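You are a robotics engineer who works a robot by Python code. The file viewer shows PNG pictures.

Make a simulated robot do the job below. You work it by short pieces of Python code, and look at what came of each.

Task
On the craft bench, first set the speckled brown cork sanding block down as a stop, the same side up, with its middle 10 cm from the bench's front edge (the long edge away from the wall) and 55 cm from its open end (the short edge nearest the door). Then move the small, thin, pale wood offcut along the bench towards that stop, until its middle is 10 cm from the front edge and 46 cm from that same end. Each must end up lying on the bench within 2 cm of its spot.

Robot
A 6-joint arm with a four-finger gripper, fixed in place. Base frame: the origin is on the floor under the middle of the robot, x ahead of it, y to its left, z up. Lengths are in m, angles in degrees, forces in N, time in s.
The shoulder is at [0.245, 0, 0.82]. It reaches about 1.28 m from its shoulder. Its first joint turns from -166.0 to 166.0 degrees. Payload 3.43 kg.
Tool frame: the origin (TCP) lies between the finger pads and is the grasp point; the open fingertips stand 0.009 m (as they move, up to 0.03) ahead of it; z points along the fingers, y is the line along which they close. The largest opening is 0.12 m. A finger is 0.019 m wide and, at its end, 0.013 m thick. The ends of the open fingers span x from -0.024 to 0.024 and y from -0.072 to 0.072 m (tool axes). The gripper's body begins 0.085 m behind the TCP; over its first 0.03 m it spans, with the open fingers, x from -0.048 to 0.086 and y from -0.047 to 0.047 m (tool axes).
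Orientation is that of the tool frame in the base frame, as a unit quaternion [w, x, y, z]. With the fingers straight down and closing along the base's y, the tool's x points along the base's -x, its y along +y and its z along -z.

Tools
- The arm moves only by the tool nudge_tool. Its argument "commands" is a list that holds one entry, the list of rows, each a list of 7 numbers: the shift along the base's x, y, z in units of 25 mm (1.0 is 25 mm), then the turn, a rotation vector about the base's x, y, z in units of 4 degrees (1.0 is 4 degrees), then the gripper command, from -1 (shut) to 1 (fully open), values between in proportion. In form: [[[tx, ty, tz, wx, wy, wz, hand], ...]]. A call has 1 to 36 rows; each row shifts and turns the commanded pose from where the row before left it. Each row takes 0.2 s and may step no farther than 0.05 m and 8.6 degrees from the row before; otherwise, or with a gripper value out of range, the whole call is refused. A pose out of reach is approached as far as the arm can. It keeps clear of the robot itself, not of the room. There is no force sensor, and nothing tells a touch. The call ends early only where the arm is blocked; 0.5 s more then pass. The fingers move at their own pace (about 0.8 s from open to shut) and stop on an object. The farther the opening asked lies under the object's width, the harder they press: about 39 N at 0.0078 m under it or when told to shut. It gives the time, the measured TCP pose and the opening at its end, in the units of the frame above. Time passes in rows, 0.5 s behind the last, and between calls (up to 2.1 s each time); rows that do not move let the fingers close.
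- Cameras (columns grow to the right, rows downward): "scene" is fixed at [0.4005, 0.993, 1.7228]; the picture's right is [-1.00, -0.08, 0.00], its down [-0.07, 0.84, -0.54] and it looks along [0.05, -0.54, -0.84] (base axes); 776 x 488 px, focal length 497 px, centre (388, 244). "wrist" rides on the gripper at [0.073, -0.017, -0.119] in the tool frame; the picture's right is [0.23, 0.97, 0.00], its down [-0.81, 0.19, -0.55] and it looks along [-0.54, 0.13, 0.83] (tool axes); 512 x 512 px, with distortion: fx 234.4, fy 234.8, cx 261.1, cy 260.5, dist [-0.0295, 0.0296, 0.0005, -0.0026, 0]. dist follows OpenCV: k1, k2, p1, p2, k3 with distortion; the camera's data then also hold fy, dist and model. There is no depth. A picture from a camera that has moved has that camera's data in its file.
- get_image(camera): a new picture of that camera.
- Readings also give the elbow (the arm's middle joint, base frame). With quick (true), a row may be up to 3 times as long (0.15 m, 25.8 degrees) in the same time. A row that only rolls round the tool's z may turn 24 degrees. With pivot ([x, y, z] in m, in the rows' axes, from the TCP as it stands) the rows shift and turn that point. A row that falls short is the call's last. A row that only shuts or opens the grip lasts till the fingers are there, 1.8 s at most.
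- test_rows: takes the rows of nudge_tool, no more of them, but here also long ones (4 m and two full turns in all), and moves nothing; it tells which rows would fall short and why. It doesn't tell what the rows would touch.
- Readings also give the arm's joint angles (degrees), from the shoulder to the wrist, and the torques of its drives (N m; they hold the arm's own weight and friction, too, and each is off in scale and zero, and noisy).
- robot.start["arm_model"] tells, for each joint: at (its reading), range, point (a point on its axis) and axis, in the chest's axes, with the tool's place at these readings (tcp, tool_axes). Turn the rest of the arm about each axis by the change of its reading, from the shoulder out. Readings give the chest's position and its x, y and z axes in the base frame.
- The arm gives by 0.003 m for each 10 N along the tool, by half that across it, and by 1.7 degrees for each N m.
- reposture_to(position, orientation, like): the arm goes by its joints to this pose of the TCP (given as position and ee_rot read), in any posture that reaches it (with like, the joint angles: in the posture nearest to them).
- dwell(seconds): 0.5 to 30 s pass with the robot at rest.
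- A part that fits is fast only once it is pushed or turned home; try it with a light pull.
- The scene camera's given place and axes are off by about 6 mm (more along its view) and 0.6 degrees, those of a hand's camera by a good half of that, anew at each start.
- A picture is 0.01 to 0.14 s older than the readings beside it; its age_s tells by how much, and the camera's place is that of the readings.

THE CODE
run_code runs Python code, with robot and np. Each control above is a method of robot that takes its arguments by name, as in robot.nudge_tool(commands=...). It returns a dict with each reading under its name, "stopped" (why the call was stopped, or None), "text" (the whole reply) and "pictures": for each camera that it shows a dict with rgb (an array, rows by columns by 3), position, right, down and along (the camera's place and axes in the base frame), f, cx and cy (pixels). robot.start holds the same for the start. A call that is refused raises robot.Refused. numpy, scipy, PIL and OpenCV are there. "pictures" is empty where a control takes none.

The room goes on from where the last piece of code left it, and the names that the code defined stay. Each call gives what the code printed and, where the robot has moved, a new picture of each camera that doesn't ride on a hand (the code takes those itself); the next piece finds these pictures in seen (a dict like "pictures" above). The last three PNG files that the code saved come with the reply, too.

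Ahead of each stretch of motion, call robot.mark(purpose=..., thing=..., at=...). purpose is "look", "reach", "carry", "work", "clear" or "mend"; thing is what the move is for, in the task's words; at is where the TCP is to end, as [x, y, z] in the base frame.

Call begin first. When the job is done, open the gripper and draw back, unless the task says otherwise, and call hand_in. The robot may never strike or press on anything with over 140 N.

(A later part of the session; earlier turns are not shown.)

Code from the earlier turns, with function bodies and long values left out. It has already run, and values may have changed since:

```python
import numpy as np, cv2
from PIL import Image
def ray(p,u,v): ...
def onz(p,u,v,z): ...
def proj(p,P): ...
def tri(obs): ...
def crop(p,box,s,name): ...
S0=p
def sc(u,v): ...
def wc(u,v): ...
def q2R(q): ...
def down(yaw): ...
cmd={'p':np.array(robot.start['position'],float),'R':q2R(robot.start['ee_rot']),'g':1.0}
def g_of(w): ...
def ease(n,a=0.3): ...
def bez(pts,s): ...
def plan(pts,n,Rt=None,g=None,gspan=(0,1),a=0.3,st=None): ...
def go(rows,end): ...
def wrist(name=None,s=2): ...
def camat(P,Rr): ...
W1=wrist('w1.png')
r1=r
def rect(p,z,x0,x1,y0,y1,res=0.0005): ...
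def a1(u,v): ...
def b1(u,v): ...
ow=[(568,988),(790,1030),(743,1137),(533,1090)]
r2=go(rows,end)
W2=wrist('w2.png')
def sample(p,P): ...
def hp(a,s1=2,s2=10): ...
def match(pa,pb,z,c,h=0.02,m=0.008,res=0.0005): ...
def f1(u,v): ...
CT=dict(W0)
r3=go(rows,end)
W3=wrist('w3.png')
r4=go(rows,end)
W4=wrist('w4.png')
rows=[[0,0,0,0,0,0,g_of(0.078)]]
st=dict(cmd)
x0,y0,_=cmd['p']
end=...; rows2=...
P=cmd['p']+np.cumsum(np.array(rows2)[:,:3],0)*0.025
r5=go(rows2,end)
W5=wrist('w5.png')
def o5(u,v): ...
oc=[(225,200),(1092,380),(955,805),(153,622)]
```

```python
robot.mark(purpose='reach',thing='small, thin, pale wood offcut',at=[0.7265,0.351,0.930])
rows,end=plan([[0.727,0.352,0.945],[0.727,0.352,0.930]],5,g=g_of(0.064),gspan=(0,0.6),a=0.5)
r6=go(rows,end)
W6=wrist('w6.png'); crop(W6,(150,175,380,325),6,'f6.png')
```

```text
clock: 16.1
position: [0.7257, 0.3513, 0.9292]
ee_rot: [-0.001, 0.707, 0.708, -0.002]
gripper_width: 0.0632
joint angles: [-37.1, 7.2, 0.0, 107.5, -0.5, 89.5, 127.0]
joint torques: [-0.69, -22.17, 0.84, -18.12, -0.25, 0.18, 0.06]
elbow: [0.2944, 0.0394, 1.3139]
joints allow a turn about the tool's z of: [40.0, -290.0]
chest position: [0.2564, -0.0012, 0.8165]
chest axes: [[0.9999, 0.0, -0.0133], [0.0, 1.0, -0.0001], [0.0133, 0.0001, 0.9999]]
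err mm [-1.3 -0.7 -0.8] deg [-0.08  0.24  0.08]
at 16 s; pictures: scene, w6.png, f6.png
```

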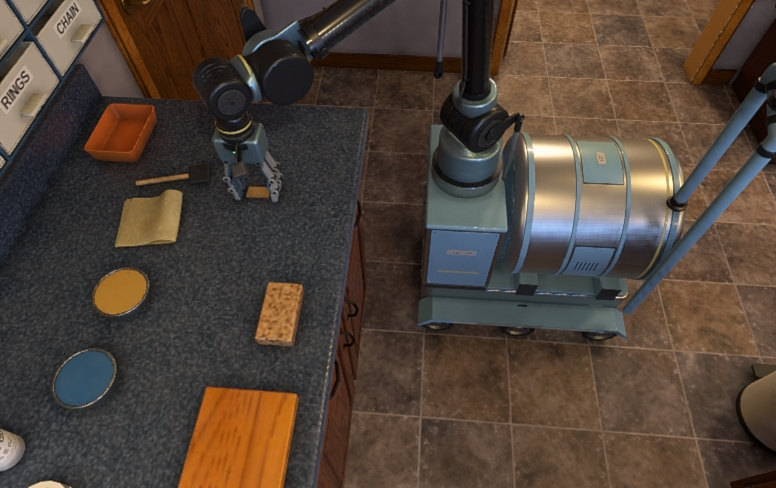

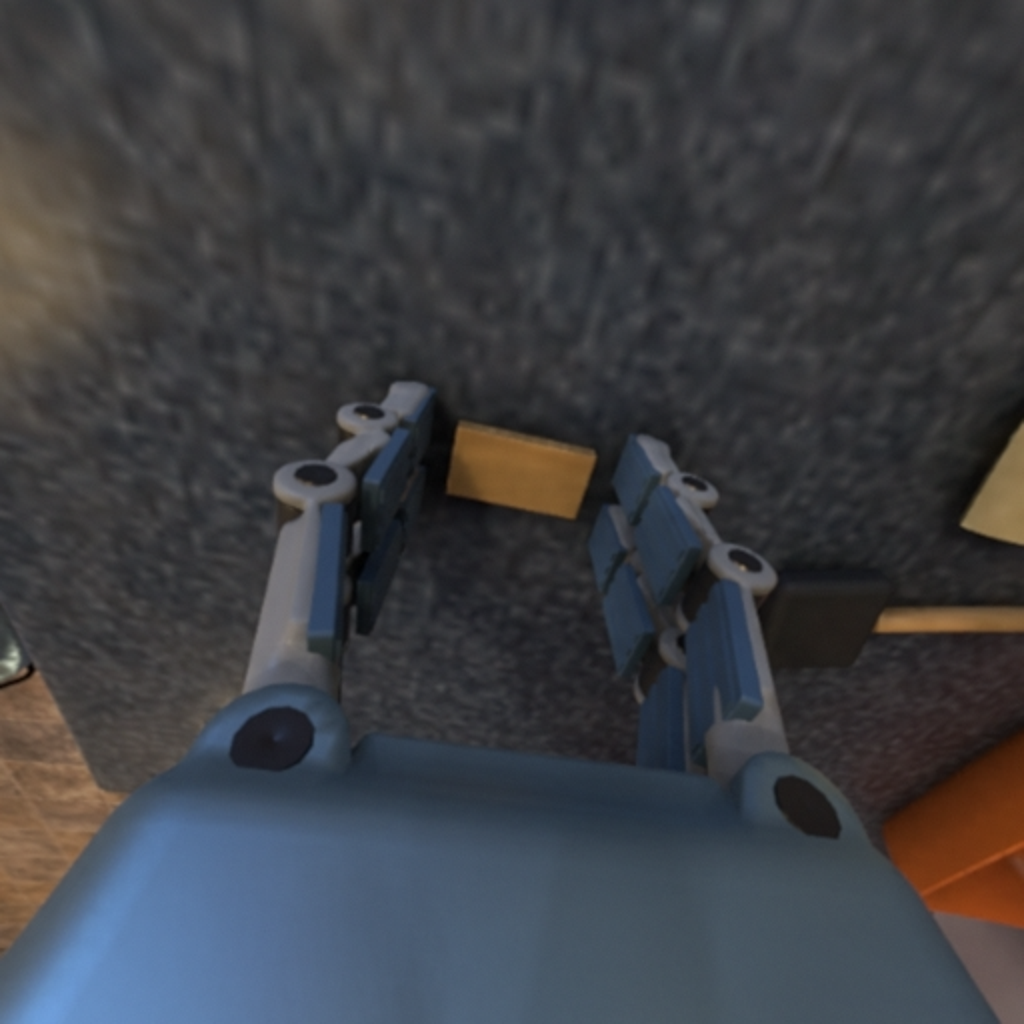

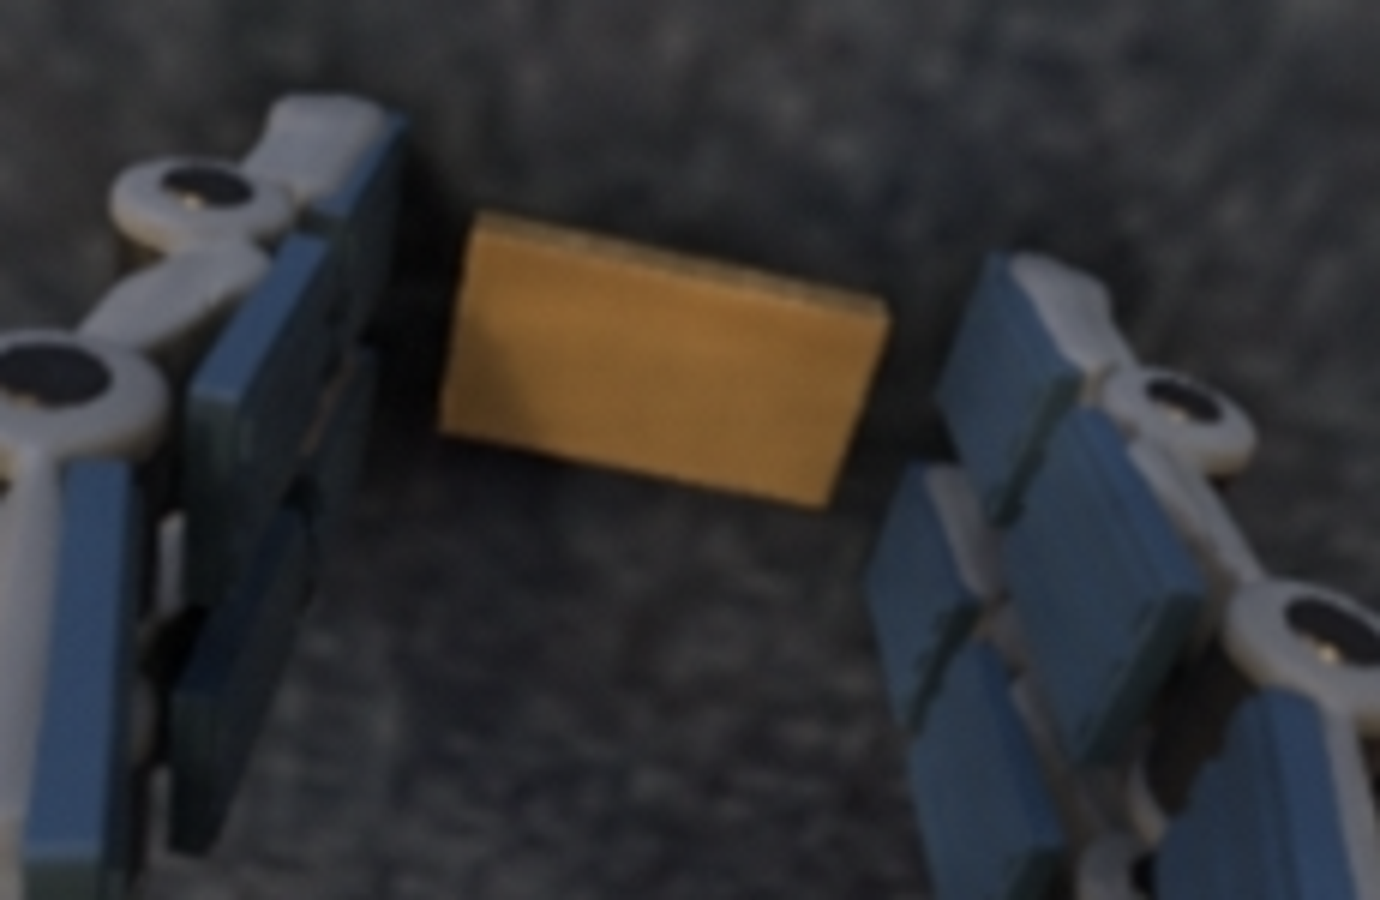

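```python
def f6(u,v): return (150+u/6-.5,175+v/6-.5)
for z in (0.902,0.904,0.906,0.908):
    T=np.array([onz(W6,*f6(*a),z) for a in [(410,118),(992,256),(936,400),(909,464),(864,583)]])
    O=np.array([onz(W6,*f6(*a),z) for a in [(473,232),(890,320),(828,510),(439,432)]])
    print(z,'gap',round(T[1,0]-T[0,0],4),'span',round(T[1,1]-T[4,1],4),'mid',np.round([(T[1,0]+T[0,0])/2,T[1:,1].mean()],4),'offcut',np.round(O.mean(0),4),np.round(O[1,0]-O[0,0],4))
for x in (0.62,0.66,0.70,0.74,0.78):
    for y in (0.28,0.395,0.42):
        m=match(W1,W6,0.9025,(x,y),h=0.015)
        if m and m[0]>0.85:
            X,e=tri([(W1,*m[1]),(W6,*m[2])]); print(x,y,round(m[0],2),np.round(m[3]*1000,1),np.round(X,4))
print(W6['position'])
```

```text
0.902 gap 0.0653 span 0.0466 mid [0.725  0.3465] offcut [0.7251 0.3462 0.902 ] 0.0482
0.904 gap 0.0645 span 0.046 mid [0.7248 0.3475] offcut [0.7249 0.3472 0.904 ] 0.0476
0.906 gap 0.0636 span 0.0453 mid [0.7245 0.3486] offcut [0.7246 0.3483 0.906 ] 0.0469
0.908 gap 0.0627 span 0.0447 mid [0.7243 0.3496] offcut [0.7244 0.3493 0.908 ] 0.0462
0.7 0.28 0.86 [ 1.  -0.6] [0.7008 0.2779 0.9005]
0.7 0.395 0.97 [ 0.9 -1.5] [0.7009 0.3931 0.8988]
0.7 0.42 0.97 [ 1.  -1.6] [0.701  0.4185 0.8987]
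0.74 0.28 0.94 [ 0.6 -0.6] [0.7406 0.2789 0.9016]
0.74 0.395 0.98 [ 0.7 -1.4] [0.7419 0.3928 0.8977]
0.74 0.42 0.98 [ 0.6 -1.6] [0.7417 0.4184 0.8981]
0.78 0.42 0.91 [ 0.5 -1.6] [0.783  0.4183 0.8974]
[0.7081 0.4225 1.0486]
at 16 s; pictures: none, as the robot has not moved
```

```python
rows=[[0,0,-0.001/0.025,0,0,0,g_of(0.052)],[0,0,0,0,0,0,g_of(0.040)]]
end={'p':cmd['p']+[0,0,-0.001],'R':cmd['R'],'g':g_of(0.040)}
r7=go(rows,end)
W7=wrist('w7.png'); crop(W7,(150,175,380,325),6,'f7.png')
```

```text
clock: 17.1
position: [0.7249, 0.3515, 0.9299]
ee_rot: [-0.002, 0.707, 0.708, -0.001]
gripper_width: 0.0472
joint angles: [-37.1, 7.1, 0.0, 107.4, -0.4, 89.5, 127.0]
joint torques: [-0.41, -22.78, 1.0, -16.74, -0.41, 0.3, 0.15]
elbow: [0.2944, 0.0394, 1.3139]
joints allow a turn about the tool's z of: [40.0, -290.0]
chest position: [0.2563, -0.0013, 0.8166]
chest axes: [[0.9999, 0.0, -0.0132], [0.0, 1.0, 0.0], [0.0132, 0.0, 0.9999]]
err mm [-2.1 -0.5  0.9] deg [0.08 0.24 0.08]
at 17 s; pictures: scene, w7.png, f7.png
```

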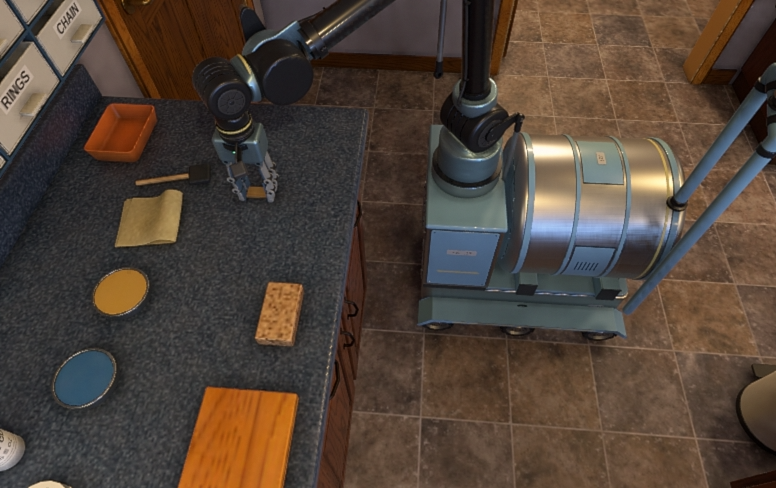

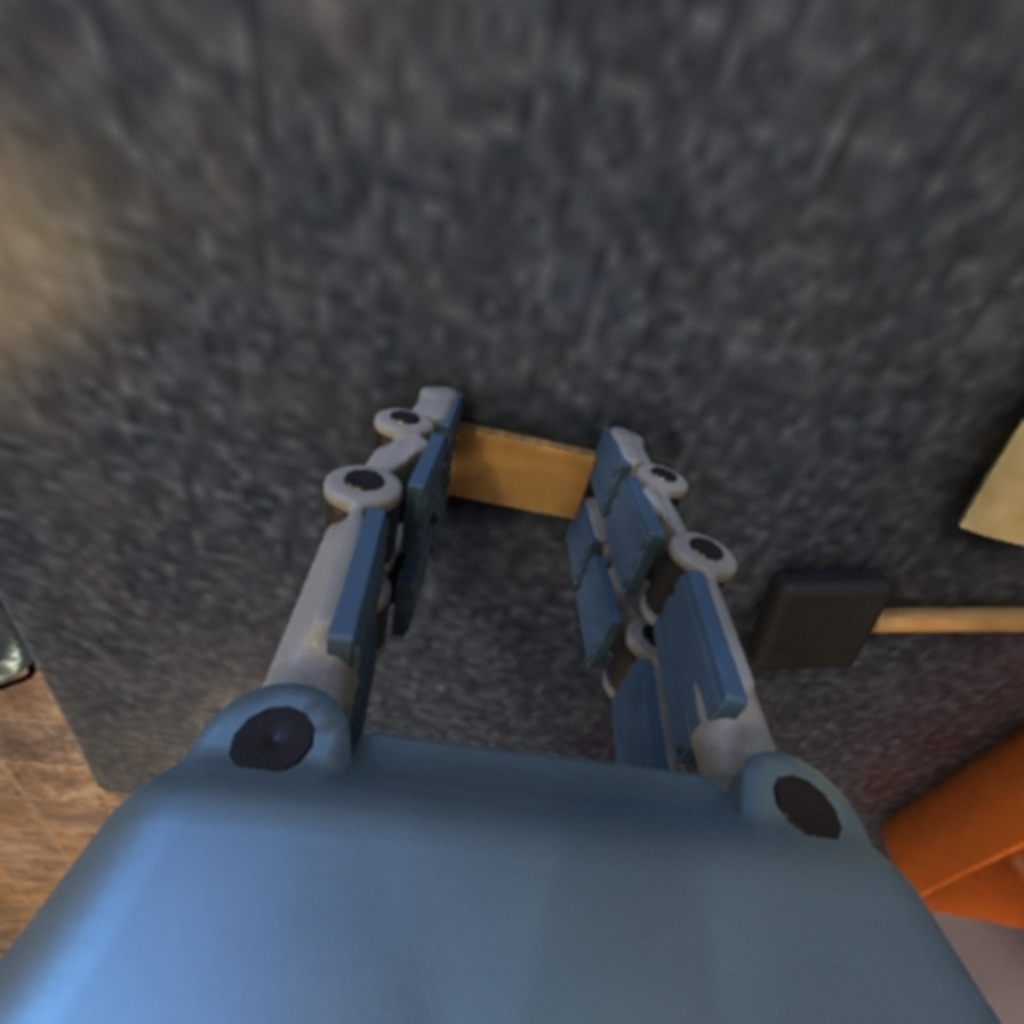

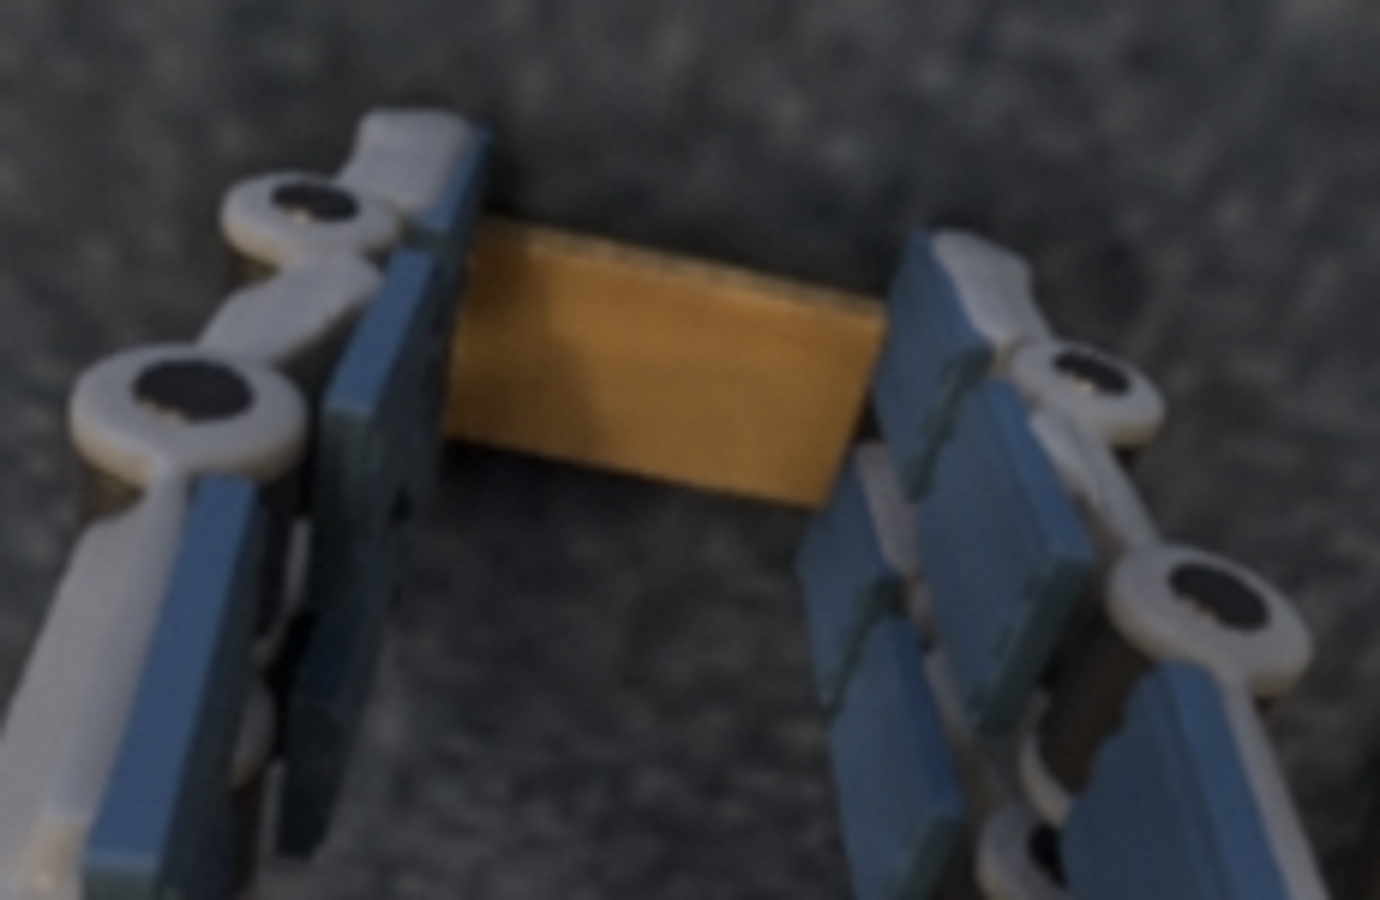

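```python
tgt=np.array([0.625,0.540,0.9296])
robot.mark(purpose='carry',thing='small, thin, pale wood offcut',at=[float(x) for x in tgt])
rows,end=plan([tgt],14,a=0.4)
r8=go(rows,end)
W8=wrist('w8.png'); crop(W8,(150,175,380,325),6,'f8.png')
```

```text
clock: 20.2
position: [0.6253, 0.5391, 0.9305]
ee_rot: [-0.001, 0.707, 0.707, -0.002]
gripper_width: 0.0472
joint angles: [-56.1, 14.7, 0.0, 105.9, -0.7, 89.7, 146.0]
joint torques: [-2.98, -26.19, 0.52, -15.21, 0.42, 0.09, 0.13]
elbow: [0.316, 0.1057, 1.3021]
joints allow a turn about the tool's z of: [20.0, -310.0]
chest position: [0.2563, -0.0014, 0.8166]
chest axes: [[0.9999, 0.0, -0.0132], [0.0, 1.0, 0.0001], [0.0132, -0.0001, 0.9999]]
err mm [ 0.3 -0.9  0.9] deg [-0.08  0.24 -0.  ]
at 20 s; pictures: scene, w8.png, f8.png
```

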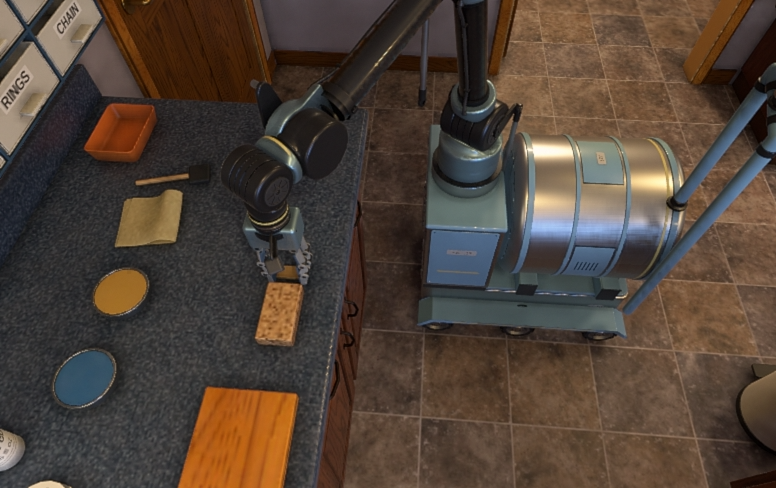

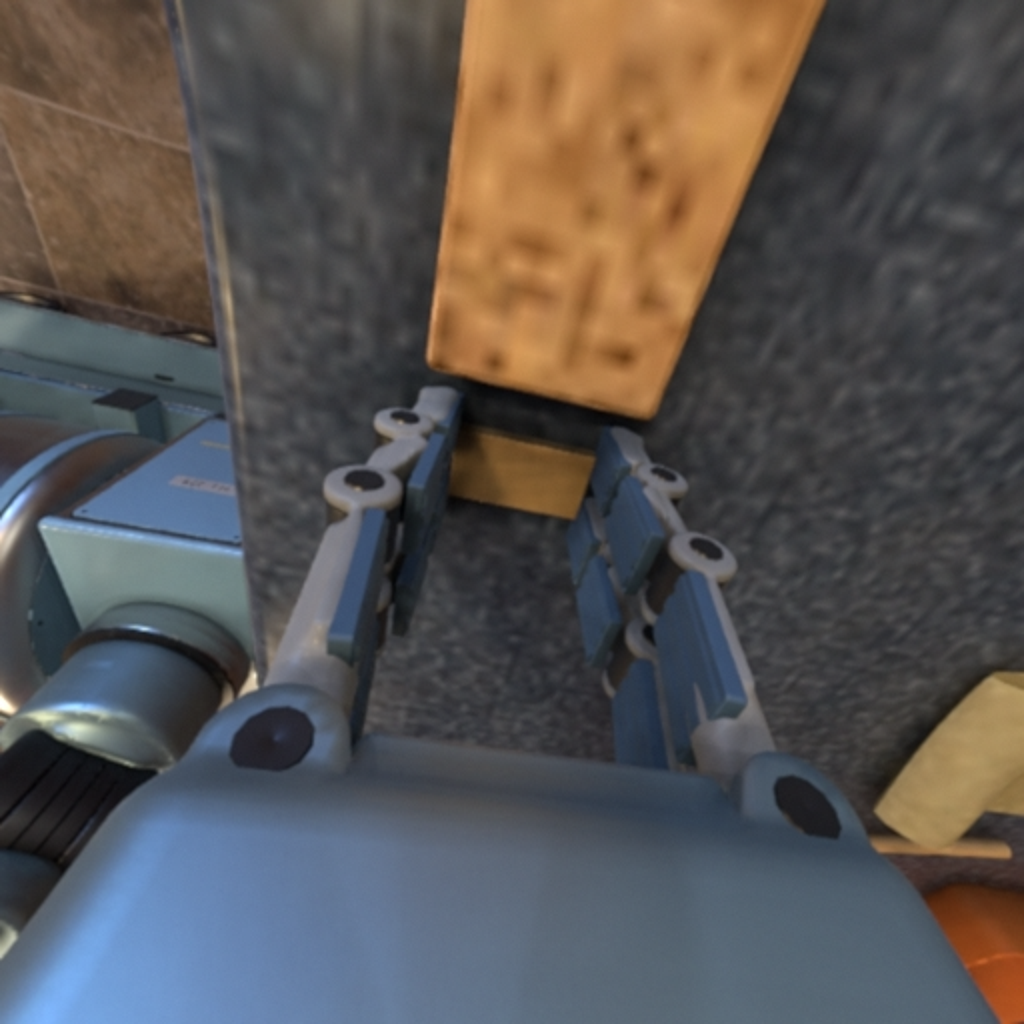

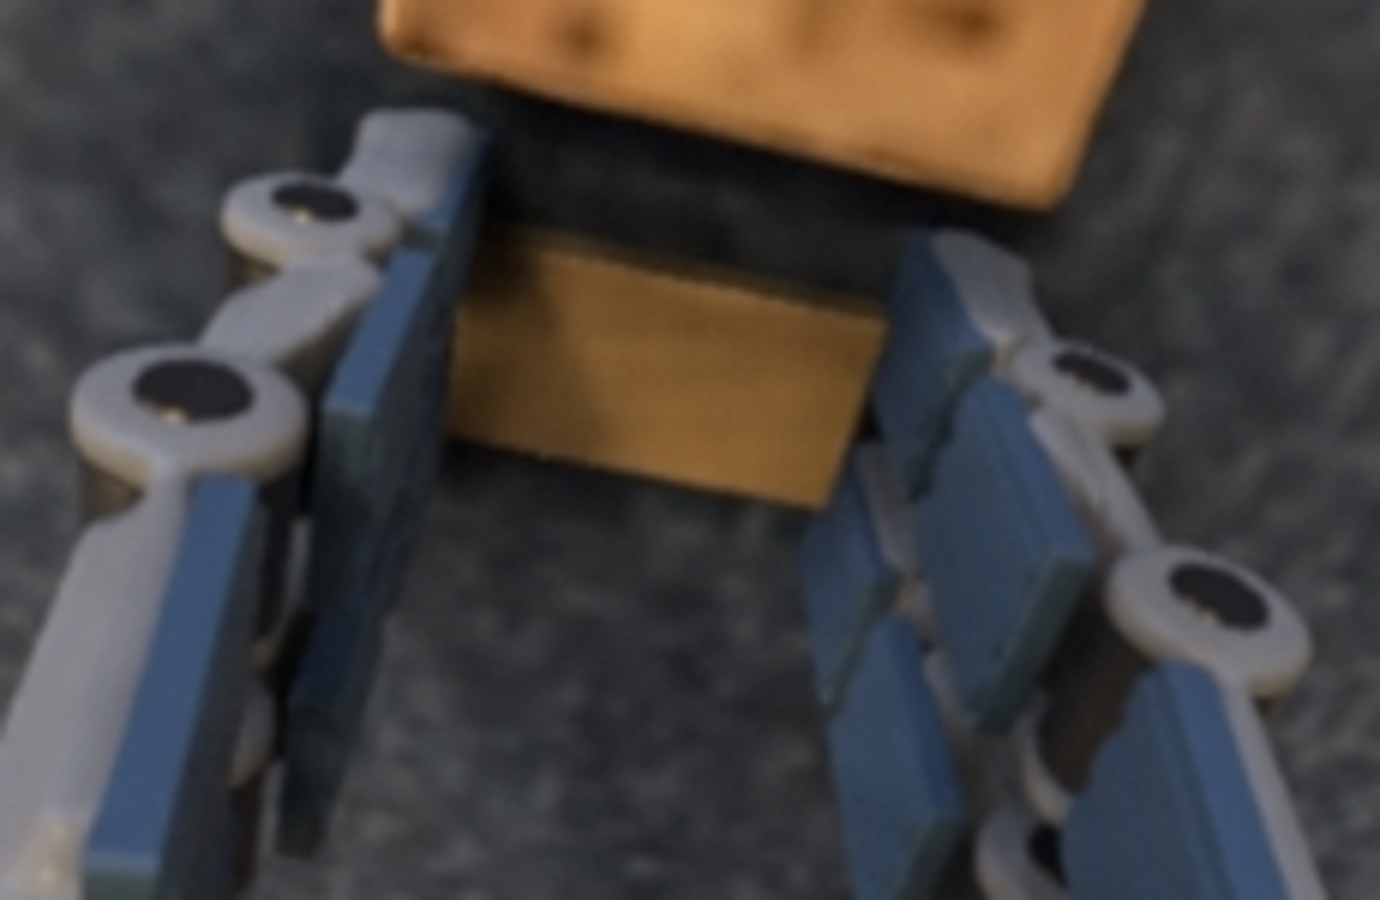

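```python
O=np.array([onz(W8,*f6(*a),0.907) for a in [(473,235),(888,320),(826,510),(439,435)]]).mean(0)
E=[np.round(onz(W8,u/2-.5,v/2-.5,0.9005),4) for u,v in [(197,200),(216,350),(243,540)]]
K=[onz(W8,u/2-.5,v/2-.5,0.9265) for u,v in [(426,367),(657,421)]]
print(O,E,K)
print('offcut from front',O[0]-E[1][0],'from end',O[1]-0.078,'cork from front',(K[0][0]+K[1][0])/2-E[1][0],'from end',(K[0][1]+K[1][1])/2+0.055-0.078)
```

```text
[0.62225327 0.53874194 0.907     ] [array([0.5229, 0.5953, 0.9005]), array([0.5225, 0.5566, 0.9005]), array([0.5238, 0.4831, 0.9005])] [array([0.58934532, 0.57443279, 0.9265    ]), array([0.65298552, 0.57456014, 0.9265    ])]
offcut from front 0.09975327434621373 from end 0.4607419423528805 cork from front 0.09866541567860321 from end 0.5514964629821553
at 20 s; pictures: none, as the robot has not moved
```

```python
robot.mark(purpose='clear',thing='small, thin, pale wood offcut',at=[0.625,0.54,1.11])
st=dict(cmd); st['g']=g_of(0.068)
rows2,end=plan([[0.625,0.540,1.11]],8,g=1.0,gspan=(0.25,0.9),st=st,a=0.4)
r9=go([[0,0,0,0,0,0,st['g']]]+rows2,end)
W9=wrist('w9.png')
```

```text
clock: 22.6
position: [0.6238, 0.5389, 1.1116]
ee_rot: [-0.001, 0.707, 0.707, -0.003]
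gripper_width: 0.1175
joint angles: [-56.2, 12.9, 0.0, 82.6, -0.5, 89.9, 146.1]
joint torques: [-0.91, -25.74, 1.02, -19.09, -0.42, 0.01, 0.11]
elbow: [0.3064, 0.0902, 1.3065]
joints allow a turn about the tool's z of: [20.0, -310.0]
chest position: [0.2563, -0.0012, 0.8166]
chest axes: [[0.9999, 0.0, -0.0132], [0.0, 1.0, -0.0001], [0.0132, 0.0001, 0.9999]]
err mm [-1.2 -1.1  1.6] deg [-0.16  0.32 -0.  ]
at 23 s; pictures: scene, w9.png
```

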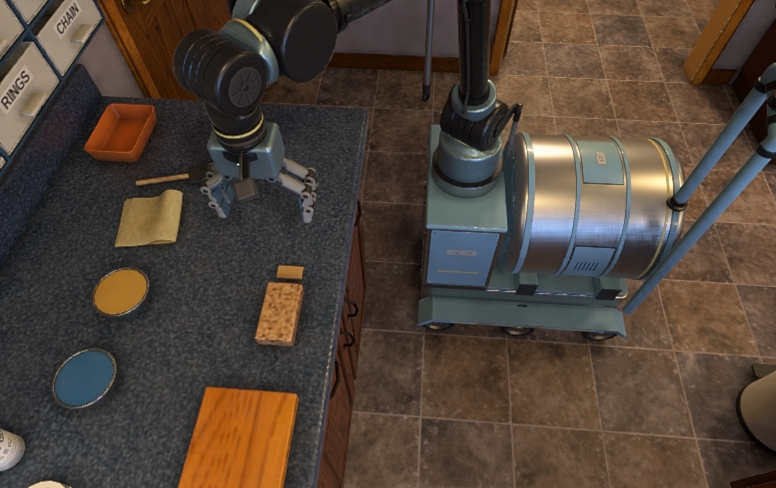

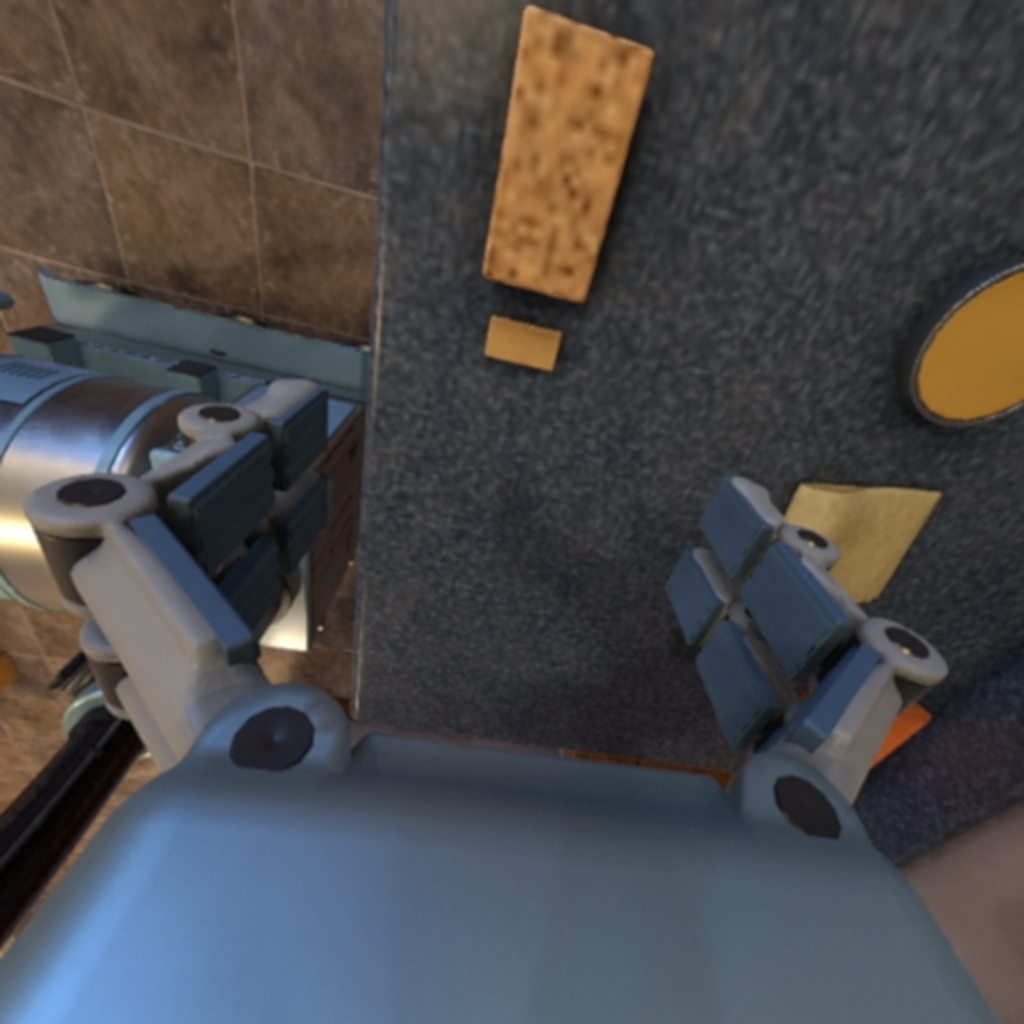

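```python
S9=seen['scene']
def h(u,v): return u/2-.5,v/2-.5
K=np.array([onz(W9,*h(*a),0.9265) for a in [(526,4),(655,52),(584,304),(482,276)]]).mean(0)
O=np.array([onz(W9,*h(*a),0.907) for a in [(491,316),(562,334),(552,371),(484,355)]]).mean(0)
F=np.mean([onz(W9,*h(*a),0.901)[0] for a in [(382,100),(374,260),(363,450)]]); En=np.mean([onz(W9,*h(*a),0.902)[1] for a in [(380,723),(570,750)]])
print('wrist cork',K[0]-F,K[1]-En,'offcut',O[0]-F,O[1]-En,F,En)
def blob(p,box,z):
    x0,y0,x1,y1=box; a=p['rgb'][y0:y1,x0:x1].astype(float); m=(a[...,0]-a[...,2])>35
    v,u=np.nonzero(m); return onz(p,u.mean()+x0,v.mean()+y0,z)
Ks=blob(S9,(250,282,310,350),0.913); Os=blob(S9,(270,260,310,281),0.903)
c0=onz(S0,*sc(1003,172),0.9); c1=onz(S0,329,365,0.9)*0+onz(S0,333,365,0.9); c2=onz(S0,*sc(0,130),0.9)
ey=(c1-c0)/np.linalg.norm(c1-c0); ex=(c2-c0)/np.linalg.norm(c2-c0)
print('scene cork',(Ks-c0)@ex,(Ks-c0)@ey,'offcut',(Os-c0)@ex,(Os-c0)@ey)
d=np.abs(S9['rgb'].astype(int)-S0['rgb'].astype(int)).max(2)
Image.fromarray(np.clip(d*3,0,255).astype(np.uint8)).save('diff.png')
```

```text
wrist cork 0.09912561050487434 0.5496110279513128 offcut 0.10044122577743508 0.45879313959411816 0.5206440360290999 0.08054231330913608
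scene cork 0.10908670500226589 0.5521139585175567 offcut 0.10779089546159792 0.4607861666252853
at 23 s; pictures: diff.png
```

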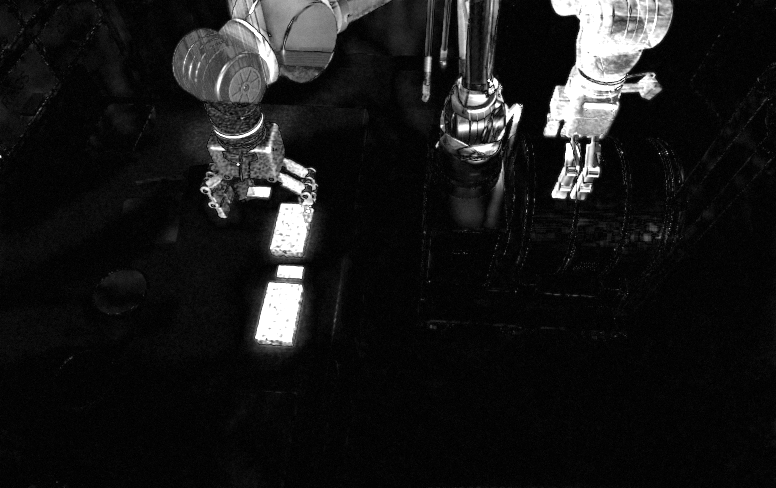

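Request:
hand_in()

```text
Handed in.
```

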